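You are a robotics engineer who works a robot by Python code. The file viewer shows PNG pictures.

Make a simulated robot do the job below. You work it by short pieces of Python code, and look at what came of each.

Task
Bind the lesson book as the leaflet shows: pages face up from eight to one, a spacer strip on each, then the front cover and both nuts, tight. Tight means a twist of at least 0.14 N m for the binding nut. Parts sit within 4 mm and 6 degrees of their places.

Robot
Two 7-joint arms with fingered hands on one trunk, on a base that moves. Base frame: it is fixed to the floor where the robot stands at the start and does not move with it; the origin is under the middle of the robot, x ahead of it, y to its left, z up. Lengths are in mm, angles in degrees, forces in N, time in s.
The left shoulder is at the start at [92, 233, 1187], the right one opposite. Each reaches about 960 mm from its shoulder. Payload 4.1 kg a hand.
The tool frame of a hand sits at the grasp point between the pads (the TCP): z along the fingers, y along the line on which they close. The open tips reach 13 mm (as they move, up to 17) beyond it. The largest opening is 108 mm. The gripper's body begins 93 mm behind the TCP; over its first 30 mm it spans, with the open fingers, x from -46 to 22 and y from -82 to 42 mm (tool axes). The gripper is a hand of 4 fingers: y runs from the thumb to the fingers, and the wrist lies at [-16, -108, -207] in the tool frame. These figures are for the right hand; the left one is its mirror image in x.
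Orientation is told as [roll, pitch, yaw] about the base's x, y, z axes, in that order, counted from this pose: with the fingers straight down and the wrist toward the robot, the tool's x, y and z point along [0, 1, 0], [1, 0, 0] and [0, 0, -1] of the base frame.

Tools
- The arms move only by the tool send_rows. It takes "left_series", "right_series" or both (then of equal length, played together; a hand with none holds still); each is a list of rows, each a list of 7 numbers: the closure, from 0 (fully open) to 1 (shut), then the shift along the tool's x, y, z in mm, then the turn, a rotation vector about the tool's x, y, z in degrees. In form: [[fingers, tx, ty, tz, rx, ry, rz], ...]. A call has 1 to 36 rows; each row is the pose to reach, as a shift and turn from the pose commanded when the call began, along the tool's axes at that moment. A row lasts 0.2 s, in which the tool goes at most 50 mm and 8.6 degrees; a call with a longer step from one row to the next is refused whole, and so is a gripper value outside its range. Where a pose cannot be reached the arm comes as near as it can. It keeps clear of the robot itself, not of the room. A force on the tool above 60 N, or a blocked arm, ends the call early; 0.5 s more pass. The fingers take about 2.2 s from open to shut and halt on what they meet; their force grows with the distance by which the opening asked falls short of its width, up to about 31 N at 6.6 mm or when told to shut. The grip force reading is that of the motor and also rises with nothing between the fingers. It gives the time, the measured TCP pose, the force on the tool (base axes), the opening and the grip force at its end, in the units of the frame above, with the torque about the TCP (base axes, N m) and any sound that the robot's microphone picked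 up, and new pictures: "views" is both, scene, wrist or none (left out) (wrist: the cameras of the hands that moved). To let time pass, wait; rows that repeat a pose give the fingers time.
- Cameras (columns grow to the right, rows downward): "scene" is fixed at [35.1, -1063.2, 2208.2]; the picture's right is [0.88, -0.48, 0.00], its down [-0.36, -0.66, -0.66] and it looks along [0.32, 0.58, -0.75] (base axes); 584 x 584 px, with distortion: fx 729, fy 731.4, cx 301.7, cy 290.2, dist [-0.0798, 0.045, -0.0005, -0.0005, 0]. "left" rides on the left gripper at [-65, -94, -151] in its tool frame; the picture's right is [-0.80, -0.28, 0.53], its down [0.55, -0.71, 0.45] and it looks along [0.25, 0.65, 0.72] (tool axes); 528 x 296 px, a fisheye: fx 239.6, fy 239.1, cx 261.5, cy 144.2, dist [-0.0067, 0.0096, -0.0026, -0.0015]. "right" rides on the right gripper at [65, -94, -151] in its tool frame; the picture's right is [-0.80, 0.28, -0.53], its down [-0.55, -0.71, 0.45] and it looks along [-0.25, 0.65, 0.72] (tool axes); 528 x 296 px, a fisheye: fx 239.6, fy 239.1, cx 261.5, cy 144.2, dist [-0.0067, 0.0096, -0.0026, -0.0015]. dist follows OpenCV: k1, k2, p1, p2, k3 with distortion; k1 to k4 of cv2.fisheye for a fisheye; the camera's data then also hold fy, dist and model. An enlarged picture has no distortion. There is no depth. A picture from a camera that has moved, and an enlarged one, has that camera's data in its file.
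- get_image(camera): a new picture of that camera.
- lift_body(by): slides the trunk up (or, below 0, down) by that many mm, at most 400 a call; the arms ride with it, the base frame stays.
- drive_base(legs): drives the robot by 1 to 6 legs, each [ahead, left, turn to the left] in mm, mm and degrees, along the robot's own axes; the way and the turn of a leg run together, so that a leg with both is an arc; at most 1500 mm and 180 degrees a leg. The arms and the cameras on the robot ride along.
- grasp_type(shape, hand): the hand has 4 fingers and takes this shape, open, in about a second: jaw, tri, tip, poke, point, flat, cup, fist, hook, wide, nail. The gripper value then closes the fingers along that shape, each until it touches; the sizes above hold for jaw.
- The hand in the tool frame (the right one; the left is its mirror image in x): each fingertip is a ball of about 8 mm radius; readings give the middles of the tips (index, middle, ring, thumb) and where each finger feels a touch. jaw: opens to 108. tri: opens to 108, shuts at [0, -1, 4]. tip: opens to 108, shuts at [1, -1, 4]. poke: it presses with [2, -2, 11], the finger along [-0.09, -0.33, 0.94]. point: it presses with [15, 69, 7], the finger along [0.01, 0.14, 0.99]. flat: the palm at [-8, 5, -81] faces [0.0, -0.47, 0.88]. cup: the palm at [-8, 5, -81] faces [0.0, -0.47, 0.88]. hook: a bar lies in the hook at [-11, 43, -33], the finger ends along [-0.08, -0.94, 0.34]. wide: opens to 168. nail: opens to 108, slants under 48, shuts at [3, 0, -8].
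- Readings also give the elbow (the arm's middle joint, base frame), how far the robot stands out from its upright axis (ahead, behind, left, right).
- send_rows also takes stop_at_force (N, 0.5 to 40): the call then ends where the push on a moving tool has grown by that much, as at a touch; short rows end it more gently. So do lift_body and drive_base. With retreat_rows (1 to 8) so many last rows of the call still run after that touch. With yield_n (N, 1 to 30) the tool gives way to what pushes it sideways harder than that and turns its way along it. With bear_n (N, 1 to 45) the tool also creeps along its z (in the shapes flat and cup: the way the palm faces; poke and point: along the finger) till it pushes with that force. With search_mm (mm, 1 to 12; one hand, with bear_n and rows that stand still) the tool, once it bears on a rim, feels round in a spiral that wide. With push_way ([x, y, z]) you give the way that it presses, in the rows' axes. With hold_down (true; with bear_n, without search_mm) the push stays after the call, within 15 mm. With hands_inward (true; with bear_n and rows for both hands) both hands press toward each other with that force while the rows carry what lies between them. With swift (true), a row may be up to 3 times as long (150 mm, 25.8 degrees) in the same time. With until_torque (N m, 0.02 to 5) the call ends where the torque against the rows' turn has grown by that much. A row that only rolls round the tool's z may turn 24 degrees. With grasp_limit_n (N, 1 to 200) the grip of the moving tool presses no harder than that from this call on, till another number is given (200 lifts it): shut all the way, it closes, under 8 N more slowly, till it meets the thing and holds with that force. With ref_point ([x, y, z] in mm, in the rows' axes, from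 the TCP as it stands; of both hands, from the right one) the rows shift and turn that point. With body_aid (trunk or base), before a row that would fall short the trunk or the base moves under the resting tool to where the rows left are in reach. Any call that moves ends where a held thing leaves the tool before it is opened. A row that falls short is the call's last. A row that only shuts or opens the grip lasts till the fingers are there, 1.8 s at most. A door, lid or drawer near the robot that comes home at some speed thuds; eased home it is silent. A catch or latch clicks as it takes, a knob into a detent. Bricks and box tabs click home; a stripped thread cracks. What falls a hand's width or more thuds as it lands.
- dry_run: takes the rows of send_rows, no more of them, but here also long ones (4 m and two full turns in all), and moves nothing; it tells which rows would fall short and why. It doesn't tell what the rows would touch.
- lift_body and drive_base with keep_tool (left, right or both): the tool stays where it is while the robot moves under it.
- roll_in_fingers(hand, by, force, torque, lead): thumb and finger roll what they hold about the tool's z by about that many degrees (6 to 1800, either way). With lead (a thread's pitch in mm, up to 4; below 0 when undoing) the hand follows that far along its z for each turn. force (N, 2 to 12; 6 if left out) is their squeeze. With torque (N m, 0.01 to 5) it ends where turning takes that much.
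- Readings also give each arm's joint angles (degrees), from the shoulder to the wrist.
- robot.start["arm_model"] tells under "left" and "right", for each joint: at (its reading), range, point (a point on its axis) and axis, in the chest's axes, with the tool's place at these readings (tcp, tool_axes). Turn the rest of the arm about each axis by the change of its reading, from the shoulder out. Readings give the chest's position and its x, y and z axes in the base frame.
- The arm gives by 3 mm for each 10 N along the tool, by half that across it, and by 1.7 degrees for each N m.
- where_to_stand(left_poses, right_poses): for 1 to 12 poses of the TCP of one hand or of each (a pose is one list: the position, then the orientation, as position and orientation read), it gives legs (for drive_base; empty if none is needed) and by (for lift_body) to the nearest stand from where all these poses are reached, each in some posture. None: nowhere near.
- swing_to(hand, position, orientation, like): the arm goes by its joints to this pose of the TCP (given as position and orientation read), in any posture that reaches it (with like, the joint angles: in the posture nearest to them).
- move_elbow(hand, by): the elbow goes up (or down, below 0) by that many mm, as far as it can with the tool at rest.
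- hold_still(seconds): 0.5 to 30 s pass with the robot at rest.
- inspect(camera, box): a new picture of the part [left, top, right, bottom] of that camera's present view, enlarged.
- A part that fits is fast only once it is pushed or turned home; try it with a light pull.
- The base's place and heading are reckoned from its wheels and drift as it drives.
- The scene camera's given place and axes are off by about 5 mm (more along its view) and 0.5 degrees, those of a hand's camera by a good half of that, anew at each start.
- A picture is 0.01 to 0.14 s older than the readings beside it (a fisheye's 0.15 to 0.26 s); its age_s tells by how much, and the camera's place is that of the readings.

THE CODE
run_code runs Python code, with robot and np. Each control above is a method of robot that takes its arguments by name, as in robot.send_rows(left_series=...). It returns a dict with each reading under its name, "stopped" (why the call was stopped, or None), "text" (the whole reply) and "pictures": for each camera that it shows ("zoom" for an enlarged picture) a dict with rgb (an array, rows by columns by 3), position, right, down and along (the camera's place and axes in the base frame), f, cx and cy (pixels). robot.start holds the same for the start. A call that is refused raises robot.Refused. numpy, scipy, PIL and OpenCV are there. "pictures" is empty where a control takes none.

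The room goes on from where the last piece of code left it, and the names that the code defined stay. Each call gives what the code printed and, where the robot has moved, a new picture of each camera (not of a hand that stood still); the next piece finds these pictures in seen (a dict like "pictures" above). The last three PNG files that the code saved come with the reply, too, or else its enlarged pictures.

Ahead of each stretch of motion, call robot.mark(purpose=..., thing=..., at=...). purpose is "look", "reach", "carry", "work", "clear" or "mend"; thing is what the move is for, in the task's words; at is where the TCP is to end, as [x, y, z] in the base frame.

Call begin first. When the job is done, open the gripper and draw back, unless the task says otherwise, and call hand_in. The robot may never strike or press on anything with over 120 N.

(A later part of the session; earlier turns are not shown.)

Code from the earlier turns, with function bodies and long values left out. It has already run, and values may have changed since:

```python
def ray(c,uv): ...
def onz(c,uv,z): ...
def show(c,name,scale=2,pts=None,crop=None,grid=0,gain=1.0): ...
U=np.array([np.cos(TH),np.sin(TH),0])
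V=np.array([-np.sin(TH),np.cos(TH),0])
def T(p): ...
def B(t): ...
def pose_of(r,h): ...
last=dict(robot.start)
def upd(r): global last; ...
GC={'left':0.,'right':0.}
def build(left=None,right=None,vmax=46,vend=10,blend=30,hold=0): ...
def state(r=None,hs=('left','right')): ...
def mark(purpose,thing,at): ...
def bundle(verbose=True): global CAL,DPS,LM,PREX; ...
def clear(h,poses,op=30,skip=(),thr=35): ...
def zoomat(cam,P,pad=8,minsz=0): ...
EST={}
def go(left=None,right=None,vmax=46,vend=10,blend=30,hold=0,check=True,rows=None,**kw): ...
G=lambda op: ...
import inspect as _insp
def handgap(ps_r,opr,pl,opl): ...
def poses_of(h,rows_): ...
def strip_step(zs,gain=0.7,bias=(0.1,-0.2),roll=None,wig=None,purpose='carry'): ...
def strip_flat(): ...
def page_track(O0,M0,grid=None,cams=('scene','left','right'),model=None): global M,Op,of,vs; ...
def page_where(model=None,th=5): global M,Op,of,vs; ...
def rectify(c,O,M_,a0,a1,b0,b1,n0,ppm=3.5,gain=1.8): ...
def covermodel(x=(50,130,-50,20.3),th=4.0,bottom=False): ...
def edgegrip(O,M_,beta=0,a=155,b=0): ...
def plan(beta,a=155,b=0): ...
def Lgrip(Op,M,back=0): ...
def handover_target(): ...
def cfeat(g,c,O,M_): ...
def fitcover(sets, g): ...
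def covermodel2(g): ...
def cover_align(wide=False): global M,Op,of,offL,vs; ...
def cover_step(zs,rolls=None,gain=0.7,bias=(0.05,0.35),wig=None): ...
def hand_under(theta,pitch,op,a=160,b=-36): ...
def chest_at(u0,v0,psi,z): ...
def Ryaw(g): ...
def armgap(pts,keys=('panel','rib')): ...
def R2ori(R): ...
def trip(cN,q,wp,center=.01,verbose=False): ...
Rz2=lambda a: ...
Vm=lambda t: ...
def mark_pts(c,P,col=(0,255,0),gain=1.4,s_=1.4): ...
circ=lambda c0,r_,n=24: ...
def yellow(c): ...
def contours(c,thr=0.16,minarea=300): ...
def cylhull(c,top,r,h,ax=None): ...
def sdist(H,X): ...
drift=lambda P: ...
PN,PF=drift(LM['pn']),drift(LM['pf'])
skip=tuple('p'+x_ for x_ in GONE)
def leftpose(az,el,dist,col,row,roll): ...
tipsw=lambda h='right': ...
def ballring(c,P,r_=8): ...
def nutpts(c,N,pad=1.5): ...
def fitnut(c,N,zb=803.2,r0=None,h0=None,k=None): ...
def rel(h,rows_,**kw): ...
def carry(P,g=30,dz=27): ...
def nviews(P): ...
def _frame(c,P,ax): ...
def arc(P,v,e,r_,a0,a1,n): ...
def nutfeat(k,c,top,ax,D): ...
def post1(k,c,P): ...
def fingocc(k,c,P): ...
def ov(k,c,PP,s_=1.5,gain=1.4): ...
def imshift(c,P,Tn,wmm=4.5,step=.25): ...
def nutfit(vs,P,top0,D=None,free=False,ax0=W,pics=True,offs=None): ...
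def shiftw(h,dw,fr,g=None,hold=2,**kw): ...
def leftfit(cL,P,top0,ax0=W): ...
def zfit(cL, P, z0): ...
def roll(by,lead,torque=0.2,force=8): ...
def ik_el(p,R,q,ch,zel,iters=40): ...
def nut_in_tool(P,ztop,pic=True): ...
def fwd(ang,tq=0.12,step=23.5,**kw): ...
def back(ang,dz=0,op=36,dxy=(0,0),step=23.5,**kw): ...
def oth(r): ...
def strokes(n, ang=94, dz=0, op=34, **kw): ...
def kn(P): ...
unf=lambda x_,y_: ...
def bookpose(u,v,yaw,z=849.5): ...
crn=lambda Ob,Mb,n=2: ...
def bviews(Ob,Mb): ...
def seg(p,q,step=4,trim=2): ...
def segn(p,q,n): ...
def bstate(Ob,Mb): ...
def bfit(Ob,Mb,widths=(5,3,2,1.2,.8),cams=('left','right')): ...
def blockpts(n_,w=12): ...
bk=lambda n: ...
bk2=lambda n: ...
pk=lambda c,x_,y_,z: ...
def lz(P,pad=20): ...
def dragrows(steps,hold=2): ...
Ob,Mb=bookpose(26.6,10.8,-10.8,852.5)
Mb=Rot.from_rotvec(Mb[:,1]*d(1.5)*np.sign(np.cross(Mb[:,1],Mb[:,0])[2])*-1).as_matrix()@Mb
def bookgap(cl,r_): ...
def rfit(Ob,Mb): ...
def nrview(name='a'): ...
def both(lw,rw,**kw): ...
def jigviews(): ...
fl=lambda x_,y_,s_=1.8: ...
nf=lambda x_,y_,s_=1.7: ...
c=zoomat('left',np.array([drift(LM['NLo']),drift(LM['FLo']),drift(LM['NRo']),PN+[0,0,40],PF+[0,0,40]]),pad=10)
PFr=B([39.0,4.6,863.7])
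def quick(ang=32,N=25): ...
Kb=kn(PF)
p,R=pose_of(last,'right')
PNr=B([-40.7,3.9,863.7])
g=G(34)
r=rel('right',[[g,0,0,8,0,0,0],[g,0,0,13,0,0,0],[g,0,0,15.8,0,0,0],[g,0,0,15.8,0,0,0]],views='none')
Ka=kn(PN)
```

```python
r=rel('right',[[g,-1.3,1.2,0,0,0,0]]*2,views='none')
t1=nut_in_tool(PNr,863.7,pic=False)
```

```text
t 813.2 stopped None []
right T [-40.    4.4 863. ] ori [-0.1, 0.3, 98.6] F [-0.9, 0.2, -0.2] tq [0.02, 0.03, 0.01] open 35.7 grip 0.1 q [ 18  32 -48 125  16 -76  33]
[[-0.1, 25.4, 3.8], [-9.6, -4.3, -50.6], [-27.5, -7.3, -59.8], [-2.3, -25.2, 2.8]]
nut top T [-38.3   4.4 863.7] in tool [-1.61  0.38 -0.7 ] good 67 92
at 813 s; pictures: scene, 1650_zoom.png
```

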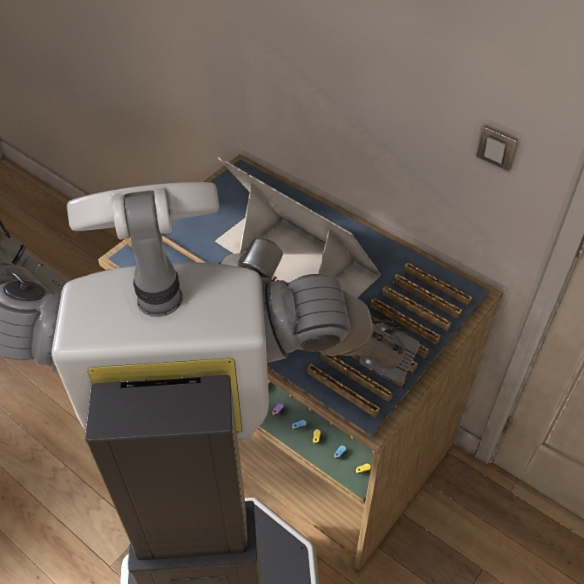

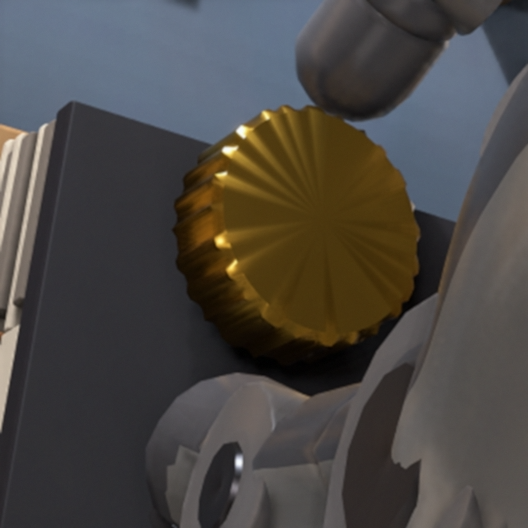

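```python
exec(_insp.getsource(quick).replace('G(17.5)','G(15.5)'))
mark('work','first binding nut',PNr)
Ka=kn(PN); rs=quick(37,24); Kb=kn(PN)
show(np.vstack([Ka[150:420],Kb[150:420]]),'/tmp/d_a.png',1.6,gain=1.7)
```

```text
814.5 None []
right T [-38.7   3.  863. ] ori [-0.1, 0.3, 98.5] F [2.3, 0.9, -0.2] tq [0.0, 0.02, -0.02] open 23.9 grip 16.8 q [ 18  33 -48 125  16 -76  33]
815.5 None []
right T [-42.2   6.2 862. ] ori [0.4, 0.0, 61.9] F [-5.7, 4.6, 0.2] tq [-0.03, -0.01, 0.11] open 20.5 grip 22.5 q [ 14  18 -48 120 -10 -95  58]
817.8 None []
right T [-41.7   5.3 863.8] ori [0.3, 0.0, 61.9] F [-0.1, 0.1, 1.4] tq [0.01, -0.02, -0.04] open 41.0 grip 0.1 q [ 14  18 -48 120 -10 -95  58]
at 818 s; pictures: scene, right, d_a.png
```

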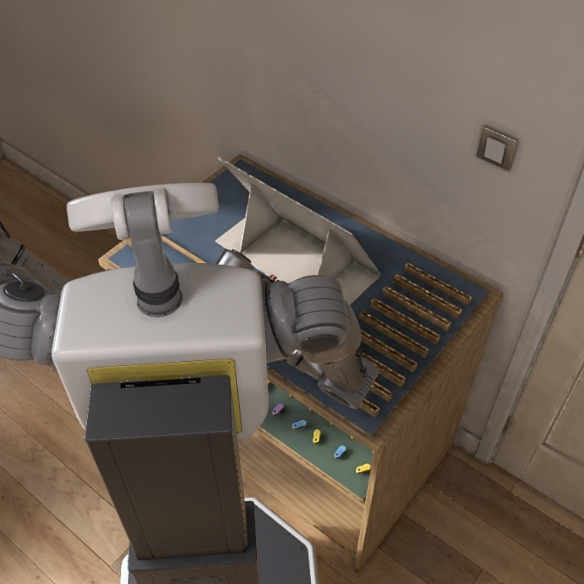

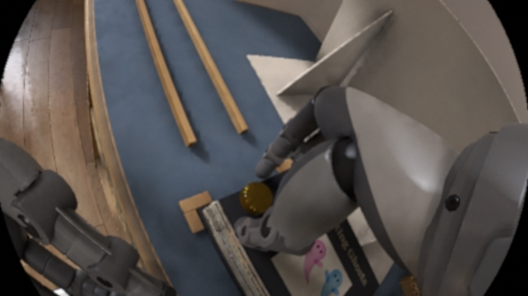

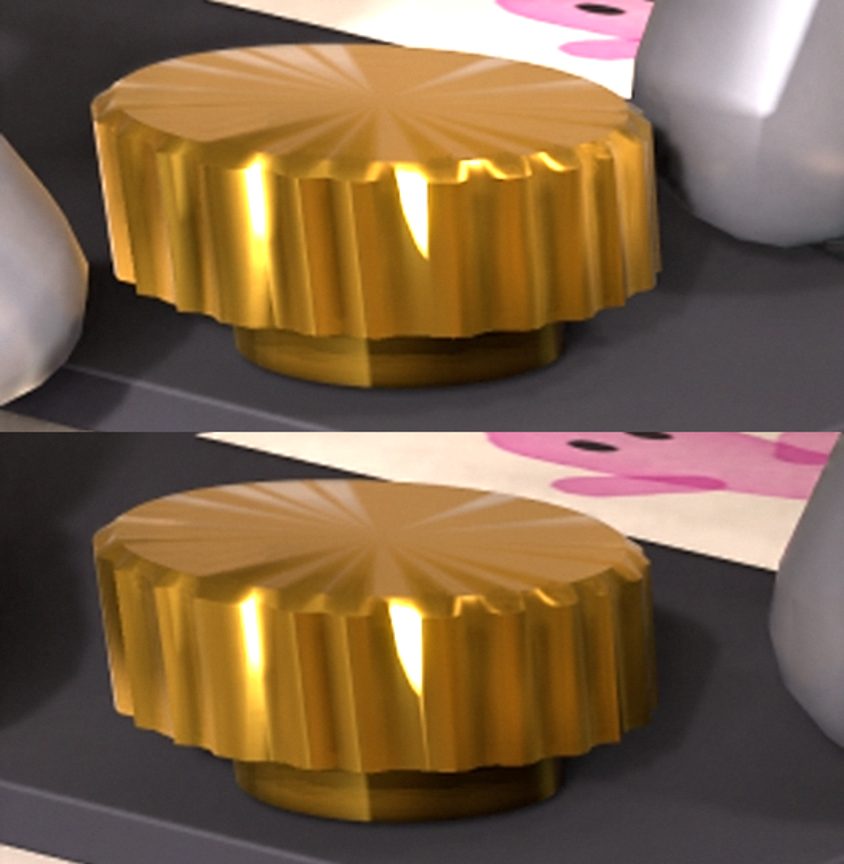

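```python
jv=jigviews()
c3=zoomat('left',np.array([B([-69,-165,803]),B([-69,-165,852])]),pad=9); show(c3['rgb'][::-1,::-1],'/tmp/d_c.png',1.8,gain=1.7)
```

```text
at 818 s; pictures: d_a.png, d_b.png, d_c.png
```

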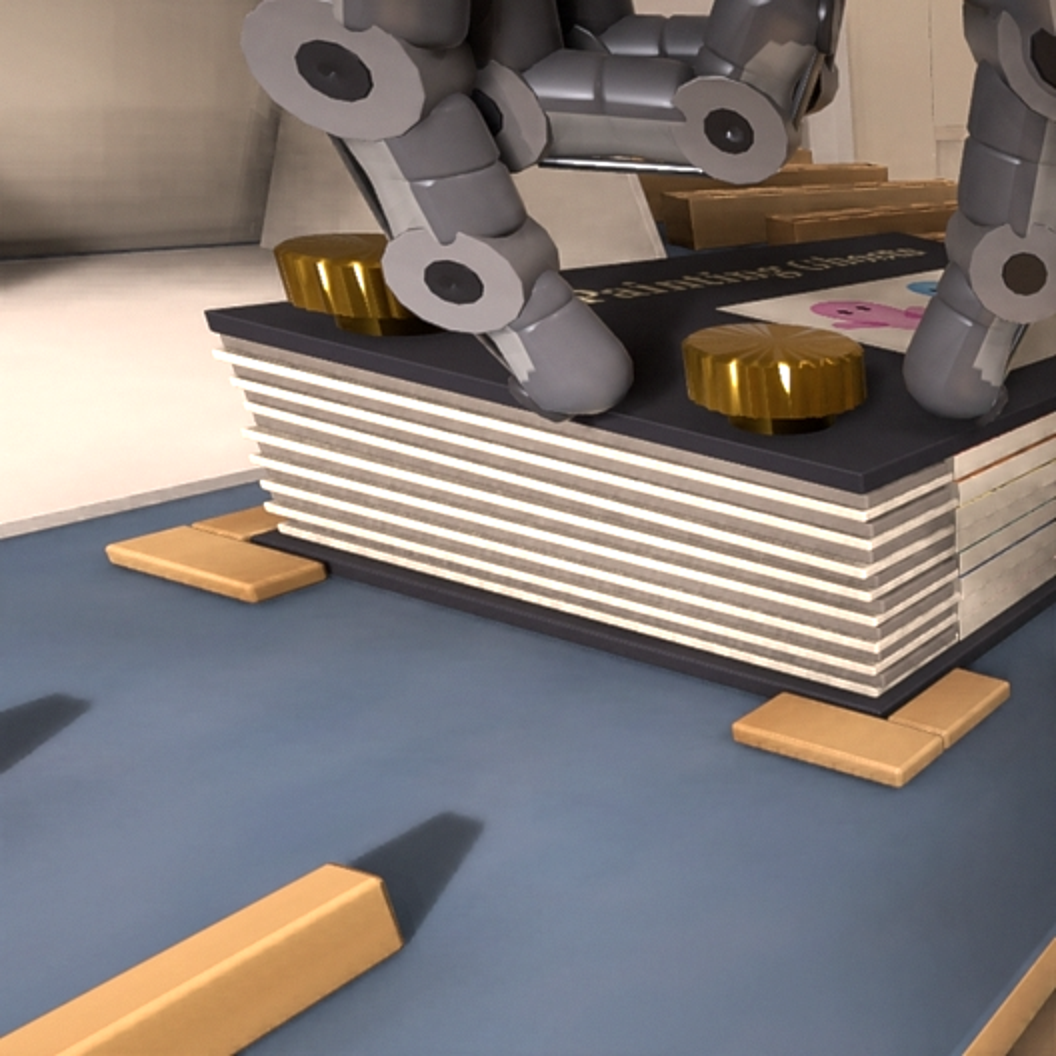

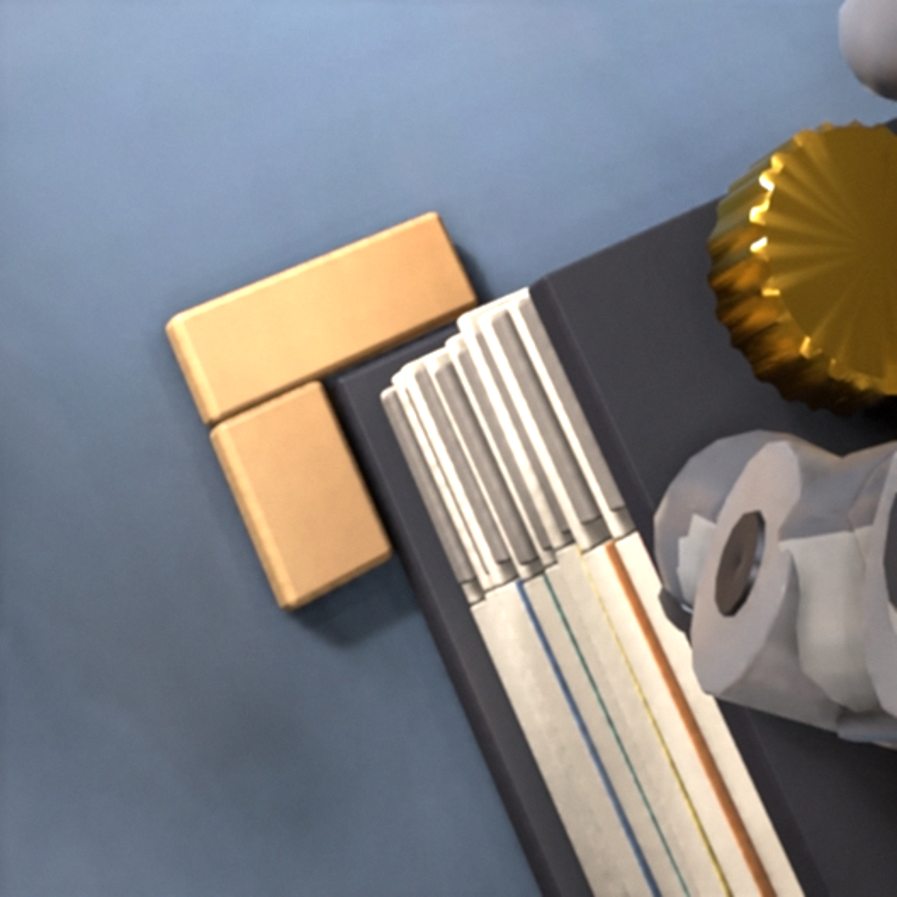

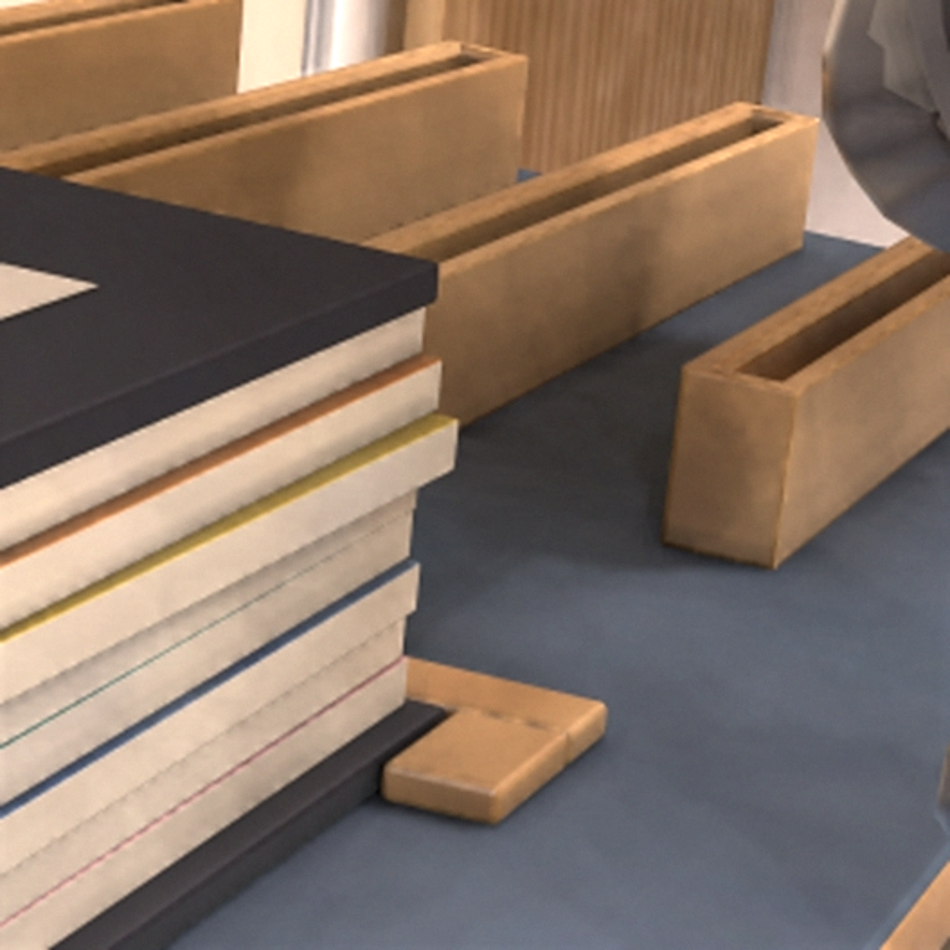

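```python
bc=onz(c3,fl(449,712),807.2); print(T(bc).round(1))
def onv(c,uv,v0):
    o,dv_=ray(c,uv); return T(o+dv_*((v0-T(o)[1])/(dv_@V)))
for nm,uv in dict(p8=(407,657),p7=(406,614),p6=(420,563),p5=(413,522),p4=(417,478),p3=(459,419),p2=(441,359),p1=(425,305),cover=(438,263)).items():
    t_=onv(c3,fl(*uv),T(bc)[1]+3); print(nm,'inside back edge by %.1f'%(t_[0]-T(bc)[0]),'z %.1f'%t_[2])
for k_ in globals().copy():
    if k_.upper().startswith('PAGE') and isinstance(globals()[k_],dict): print(k_,globals()[k_].get('box'))
```

```text
[ -70.2 -163.8  807.2]
p8 inside back edge by 3.7 z 812.8
p7 inside back edge by 4.2 z 817.0
p6 inside back edge by 3.3 z 822.3
p5 inside back edge by 4.3 z 826.1
p4 inside back edge by 4.4 z 830.4
p3 inside back edge by 0.8 z 836.9
p2 inside back edge by 3.1 z 842.1
p1 inside back edge by 5.1 z 846.7
cover inside back edge by 4.2 z 850.8
PAGE (-12, 168, -65, 65)
at 818 s; pictures: none, as the robot has not moved
```

```python
EST.clear(); p,R=pose_of(last,'right'); pL,RL_=pose_of(last,'left')
wr=[(G(41),p+[0,0,36],Ryaw(50)),(0,B([-45,-110,985]),Ryaw(35))]
wl=[(GC['left'],pL+[0,0,25]-10*U,RL_),(0,pL+[0,0,70]-35*U+25*V,RL_)]
rows=build(wl,wr,36,8,14,2); pr_=poses_of('right',rows['right_series']); pl=poses_of('left',rows['left_series'])
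print(np.round(rows['right_series'][:4],2)); print(clear('right',pr_,100,skip+('posts','table','strips'),90),clear('left',pl[3:],100,skip,60),min(handgap([a_],100,b_,100)[0] for a_,b_ in zip(pr_,pl)))
mark('clear','lesson book',wr[-1][1])
r=go(rows=rows,views='both'); print(oth(r))
Ob,Mb=bookpose(-1,3.5,0,848.1)
c=zoomat('right',np.vstack([crn(Ob,Mb),crn(Ob,Mb,-45)]),pad=14); show(c,'/tmp/d_b.png',1.9,gain=1.5)
c=zoomat('left',np.vstack([crn(Ob,Mb,16)[:2],[drift(LM['NLo']),drift(LM['FLo']),PN,PF]]),pad=10); show(c['rgb'][::-1,::-1],'/tmp/d_a.png',1.9,gain=1.4)
```

```text
[[  0.63   0.09   0.   -17.7    0.    -0.15  -0.81]
 [  0.55 -10.29  -8.84 -46.22   0.01  -0.3   -3.44]
 [  0.39 -31.99 -27.15 -67.37   0.02  -0.3   -7.14]
 [  0.24 -53.69 -45.46 -88.52   0.03  -0.3  -10.84]]
{} {} 31.0
DRY: right hand would fall short: row 6, 7, 8, 9 (row 6: the arm would meet the robot's body; short by 9.0 mm and 1.0 degrees; another posture of the arm reaches the last pose; with body_aid the robot looks for a place from which the rows are in reach)
left fingertips at the last pose, as now bent (base frame): [[320.0, -21.0, 929.0], [315.0, -35.0, 939.0], [305.0, -47.0, 948.0], [324.0, -9.0, 967.0]]
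right fingertips at the last pose, as now bent (base frame): [[501.0, -33.0, 981.0], [503.0, -66.0, 1037.0], [520.0, -72.0, 1045.0], [492.0, -88.0, 982.0]]
Traceback (most recent call last):
  File "code288", line 8, in <module>
    r=go(rows=rows,views='both'); print(oth(r))
  File "code38", line 68, in go
    if 'fall short' in t: print('DRY:',t); raise RuntimeError('dry run short')
                                           ^^^^^^^^^^^^^^^^^^^^^^^^^^^^^^^^^^^
RuntimeError: dry run short
at 818 s; pictures: scene
```

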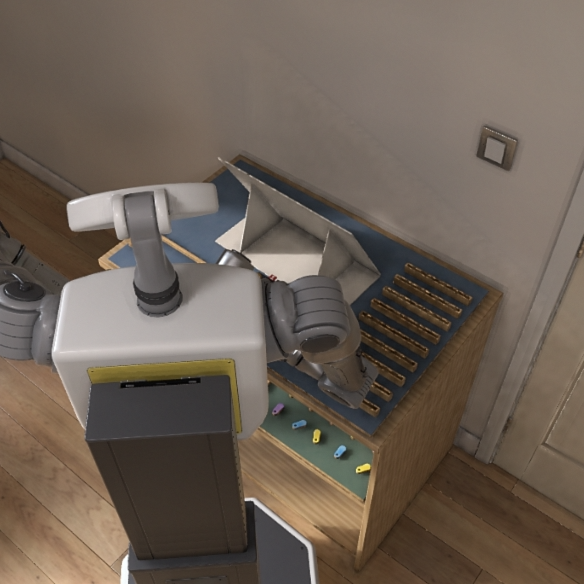

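```python
wr=[(G(41),p+[0,0,36],Ryaw(50)),(0,B([-5,-45,965]),Ryaw(32))]
rows=build(wl,wr,36,8,14,2); pr_=poses_of('right',rows['right_series']); pl=poses_of('left',rows['left_series'])
cl_=clear('right',pr_,100,skip+('posts','table','strips'),90); print(np.round(rows['right_series'][:3],2),cl_,min(handgap([a_],100,b_,100)[0] for a_,b_ in zip(pr_,pl)))
assert all(v_>40 for v_ in cl_.values())
mark('clear','lesson book',wr[-1][1])
r=go(rows=rows,views='both'); print(oth(r))
Ob,Mb=bookpose(-1,3.5,0,848.1)
c=zoomat('right',np.vstack([crn(Ob,Mb),crn(Ob,Mb,-45)]),pad=14); show(c,'/tmp/d_b.png',1.9,gain=1.5)
c=zoomat('left',np.array([drift(LM['NLo']),drift(LM['FLo']),PN+[0,0,6],PF+[0,0,6]]),pad=10); show(c['rgb'][::-1,::-1],'/tmp/d_a.png',1.9,gain=1.4)
```

```text
[[  0.63   0.09   0.   -17.29   0.    -0.14  -0.79]
 [  0.53  -9.19  -0.37 -45.94   0.01  -0.3   -4.38]
 [  0.32 -29.62  -1.18 -67.6    0.03  -0.3  -10.33]] {'panel': 89} 32.0
t 819.9 rows 8 stopped None []
left T [-189.2    1.2  949.3] ori [90.7, 58.3, -111.3] F [-0.1, -0.3, -0.5] tq [0.0, -0.03, 0.01] open 90.7 grip 0.1 q [  76   55 -126  122   18   17 -117]
right T [ -3.2 -46.3 964.8] ori [-0.3, -0.1, 81.3] F [0.3, -1.6, -0.6] tq [0.01, 0.01, 0.0] open 99.5 grip 0.0 q [  18   30  -35  139   15 -100   40]
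[]
at 820 s; pictures: scene, right, left, d_b.png, d_a.png
```

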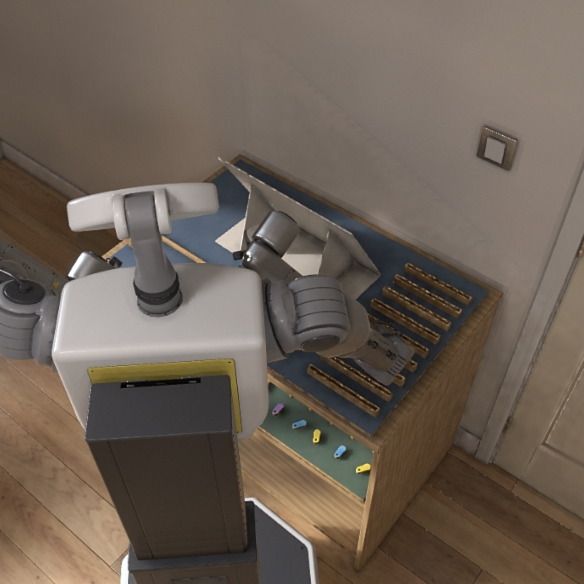

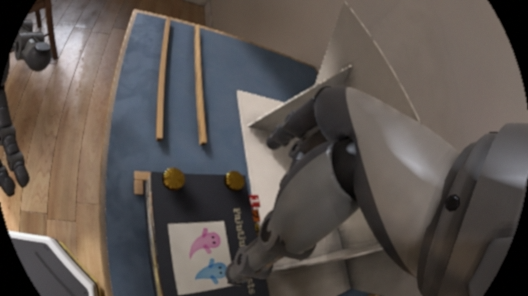

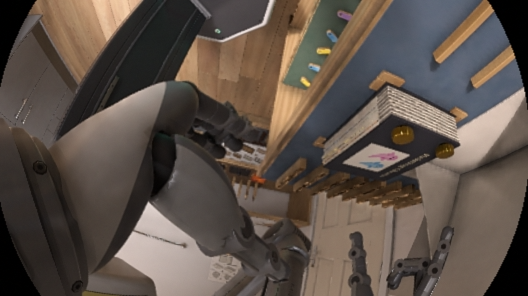

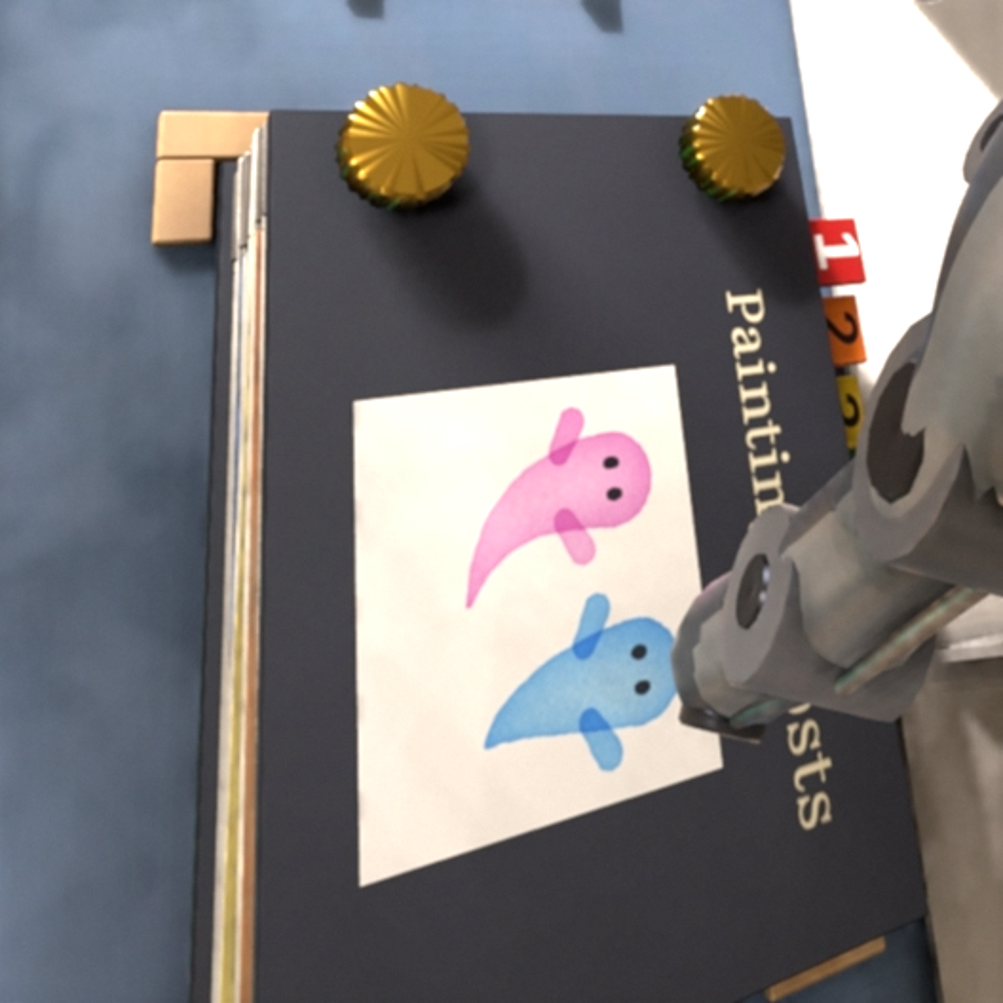

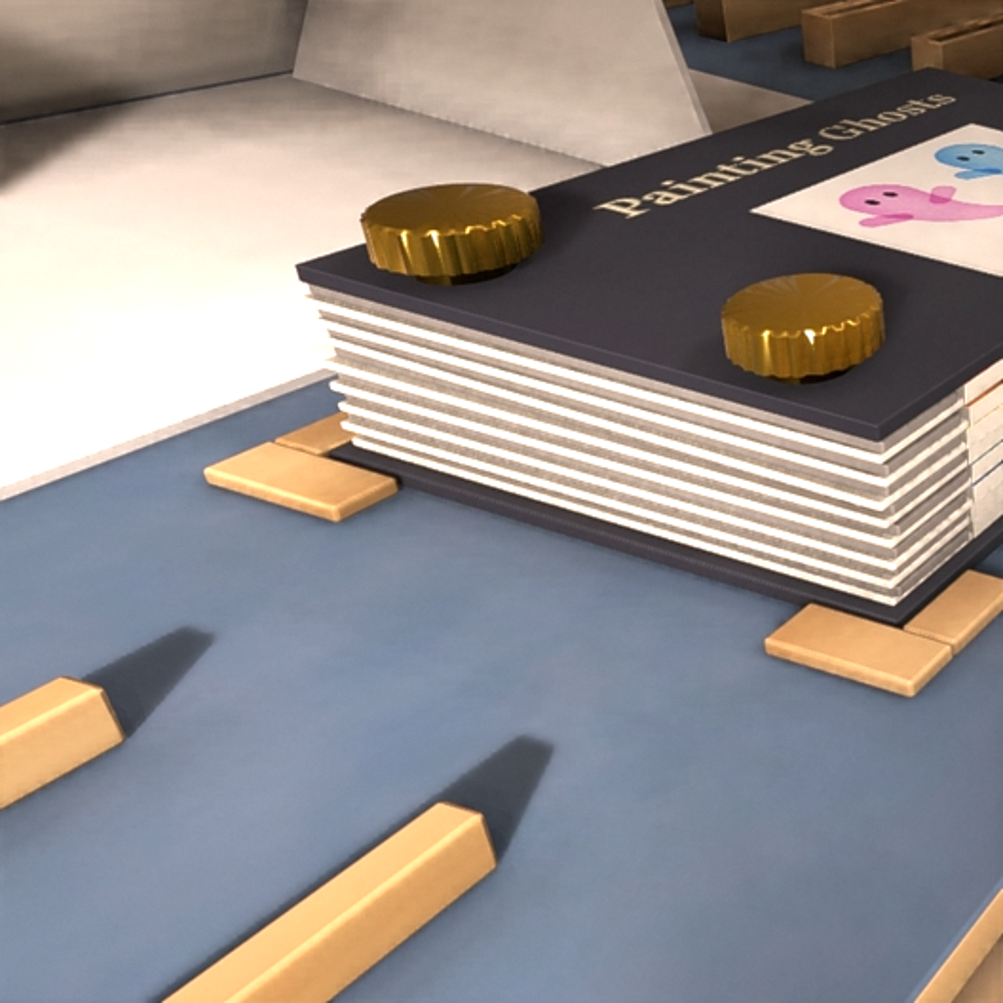

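```python
from PIL import Image
r = robot.get_image(camera="scene")
Image.fromarray(r["pictures"]["scene"]["rgb"]).save("final_scene.png")
r2 = robot.get_image(camera="right")
Image.fromarray(r2["pictures"]["right"]["rgb"]).save("final_right.png")
r3 = robot.get_image(camera="left")
Image.fromarray(r3["pictures"]["left"]["rgb"]).save("final_left.png")
print(r["text"][:1500])
```

```text
taken
at 823 s; pictures: final_scene.png, final_right.png, final_left.png
```

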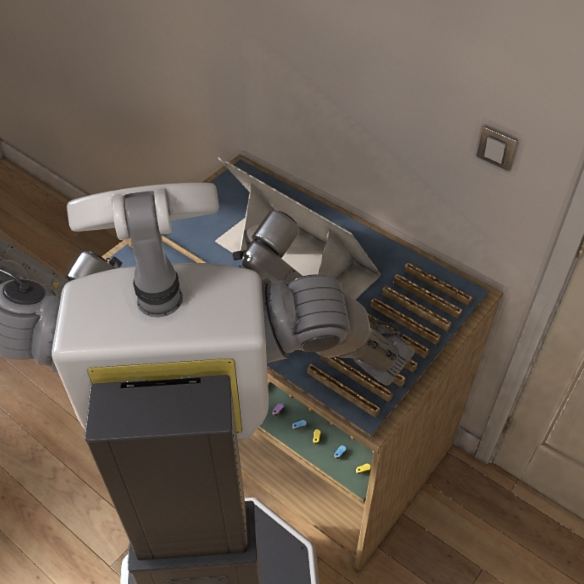

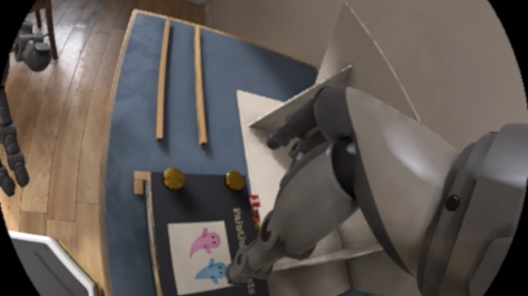

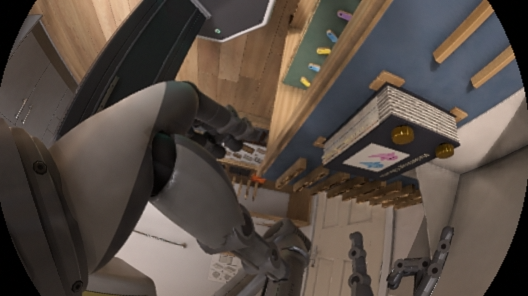

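Request:
hand_in()

```text
Handed in.
```

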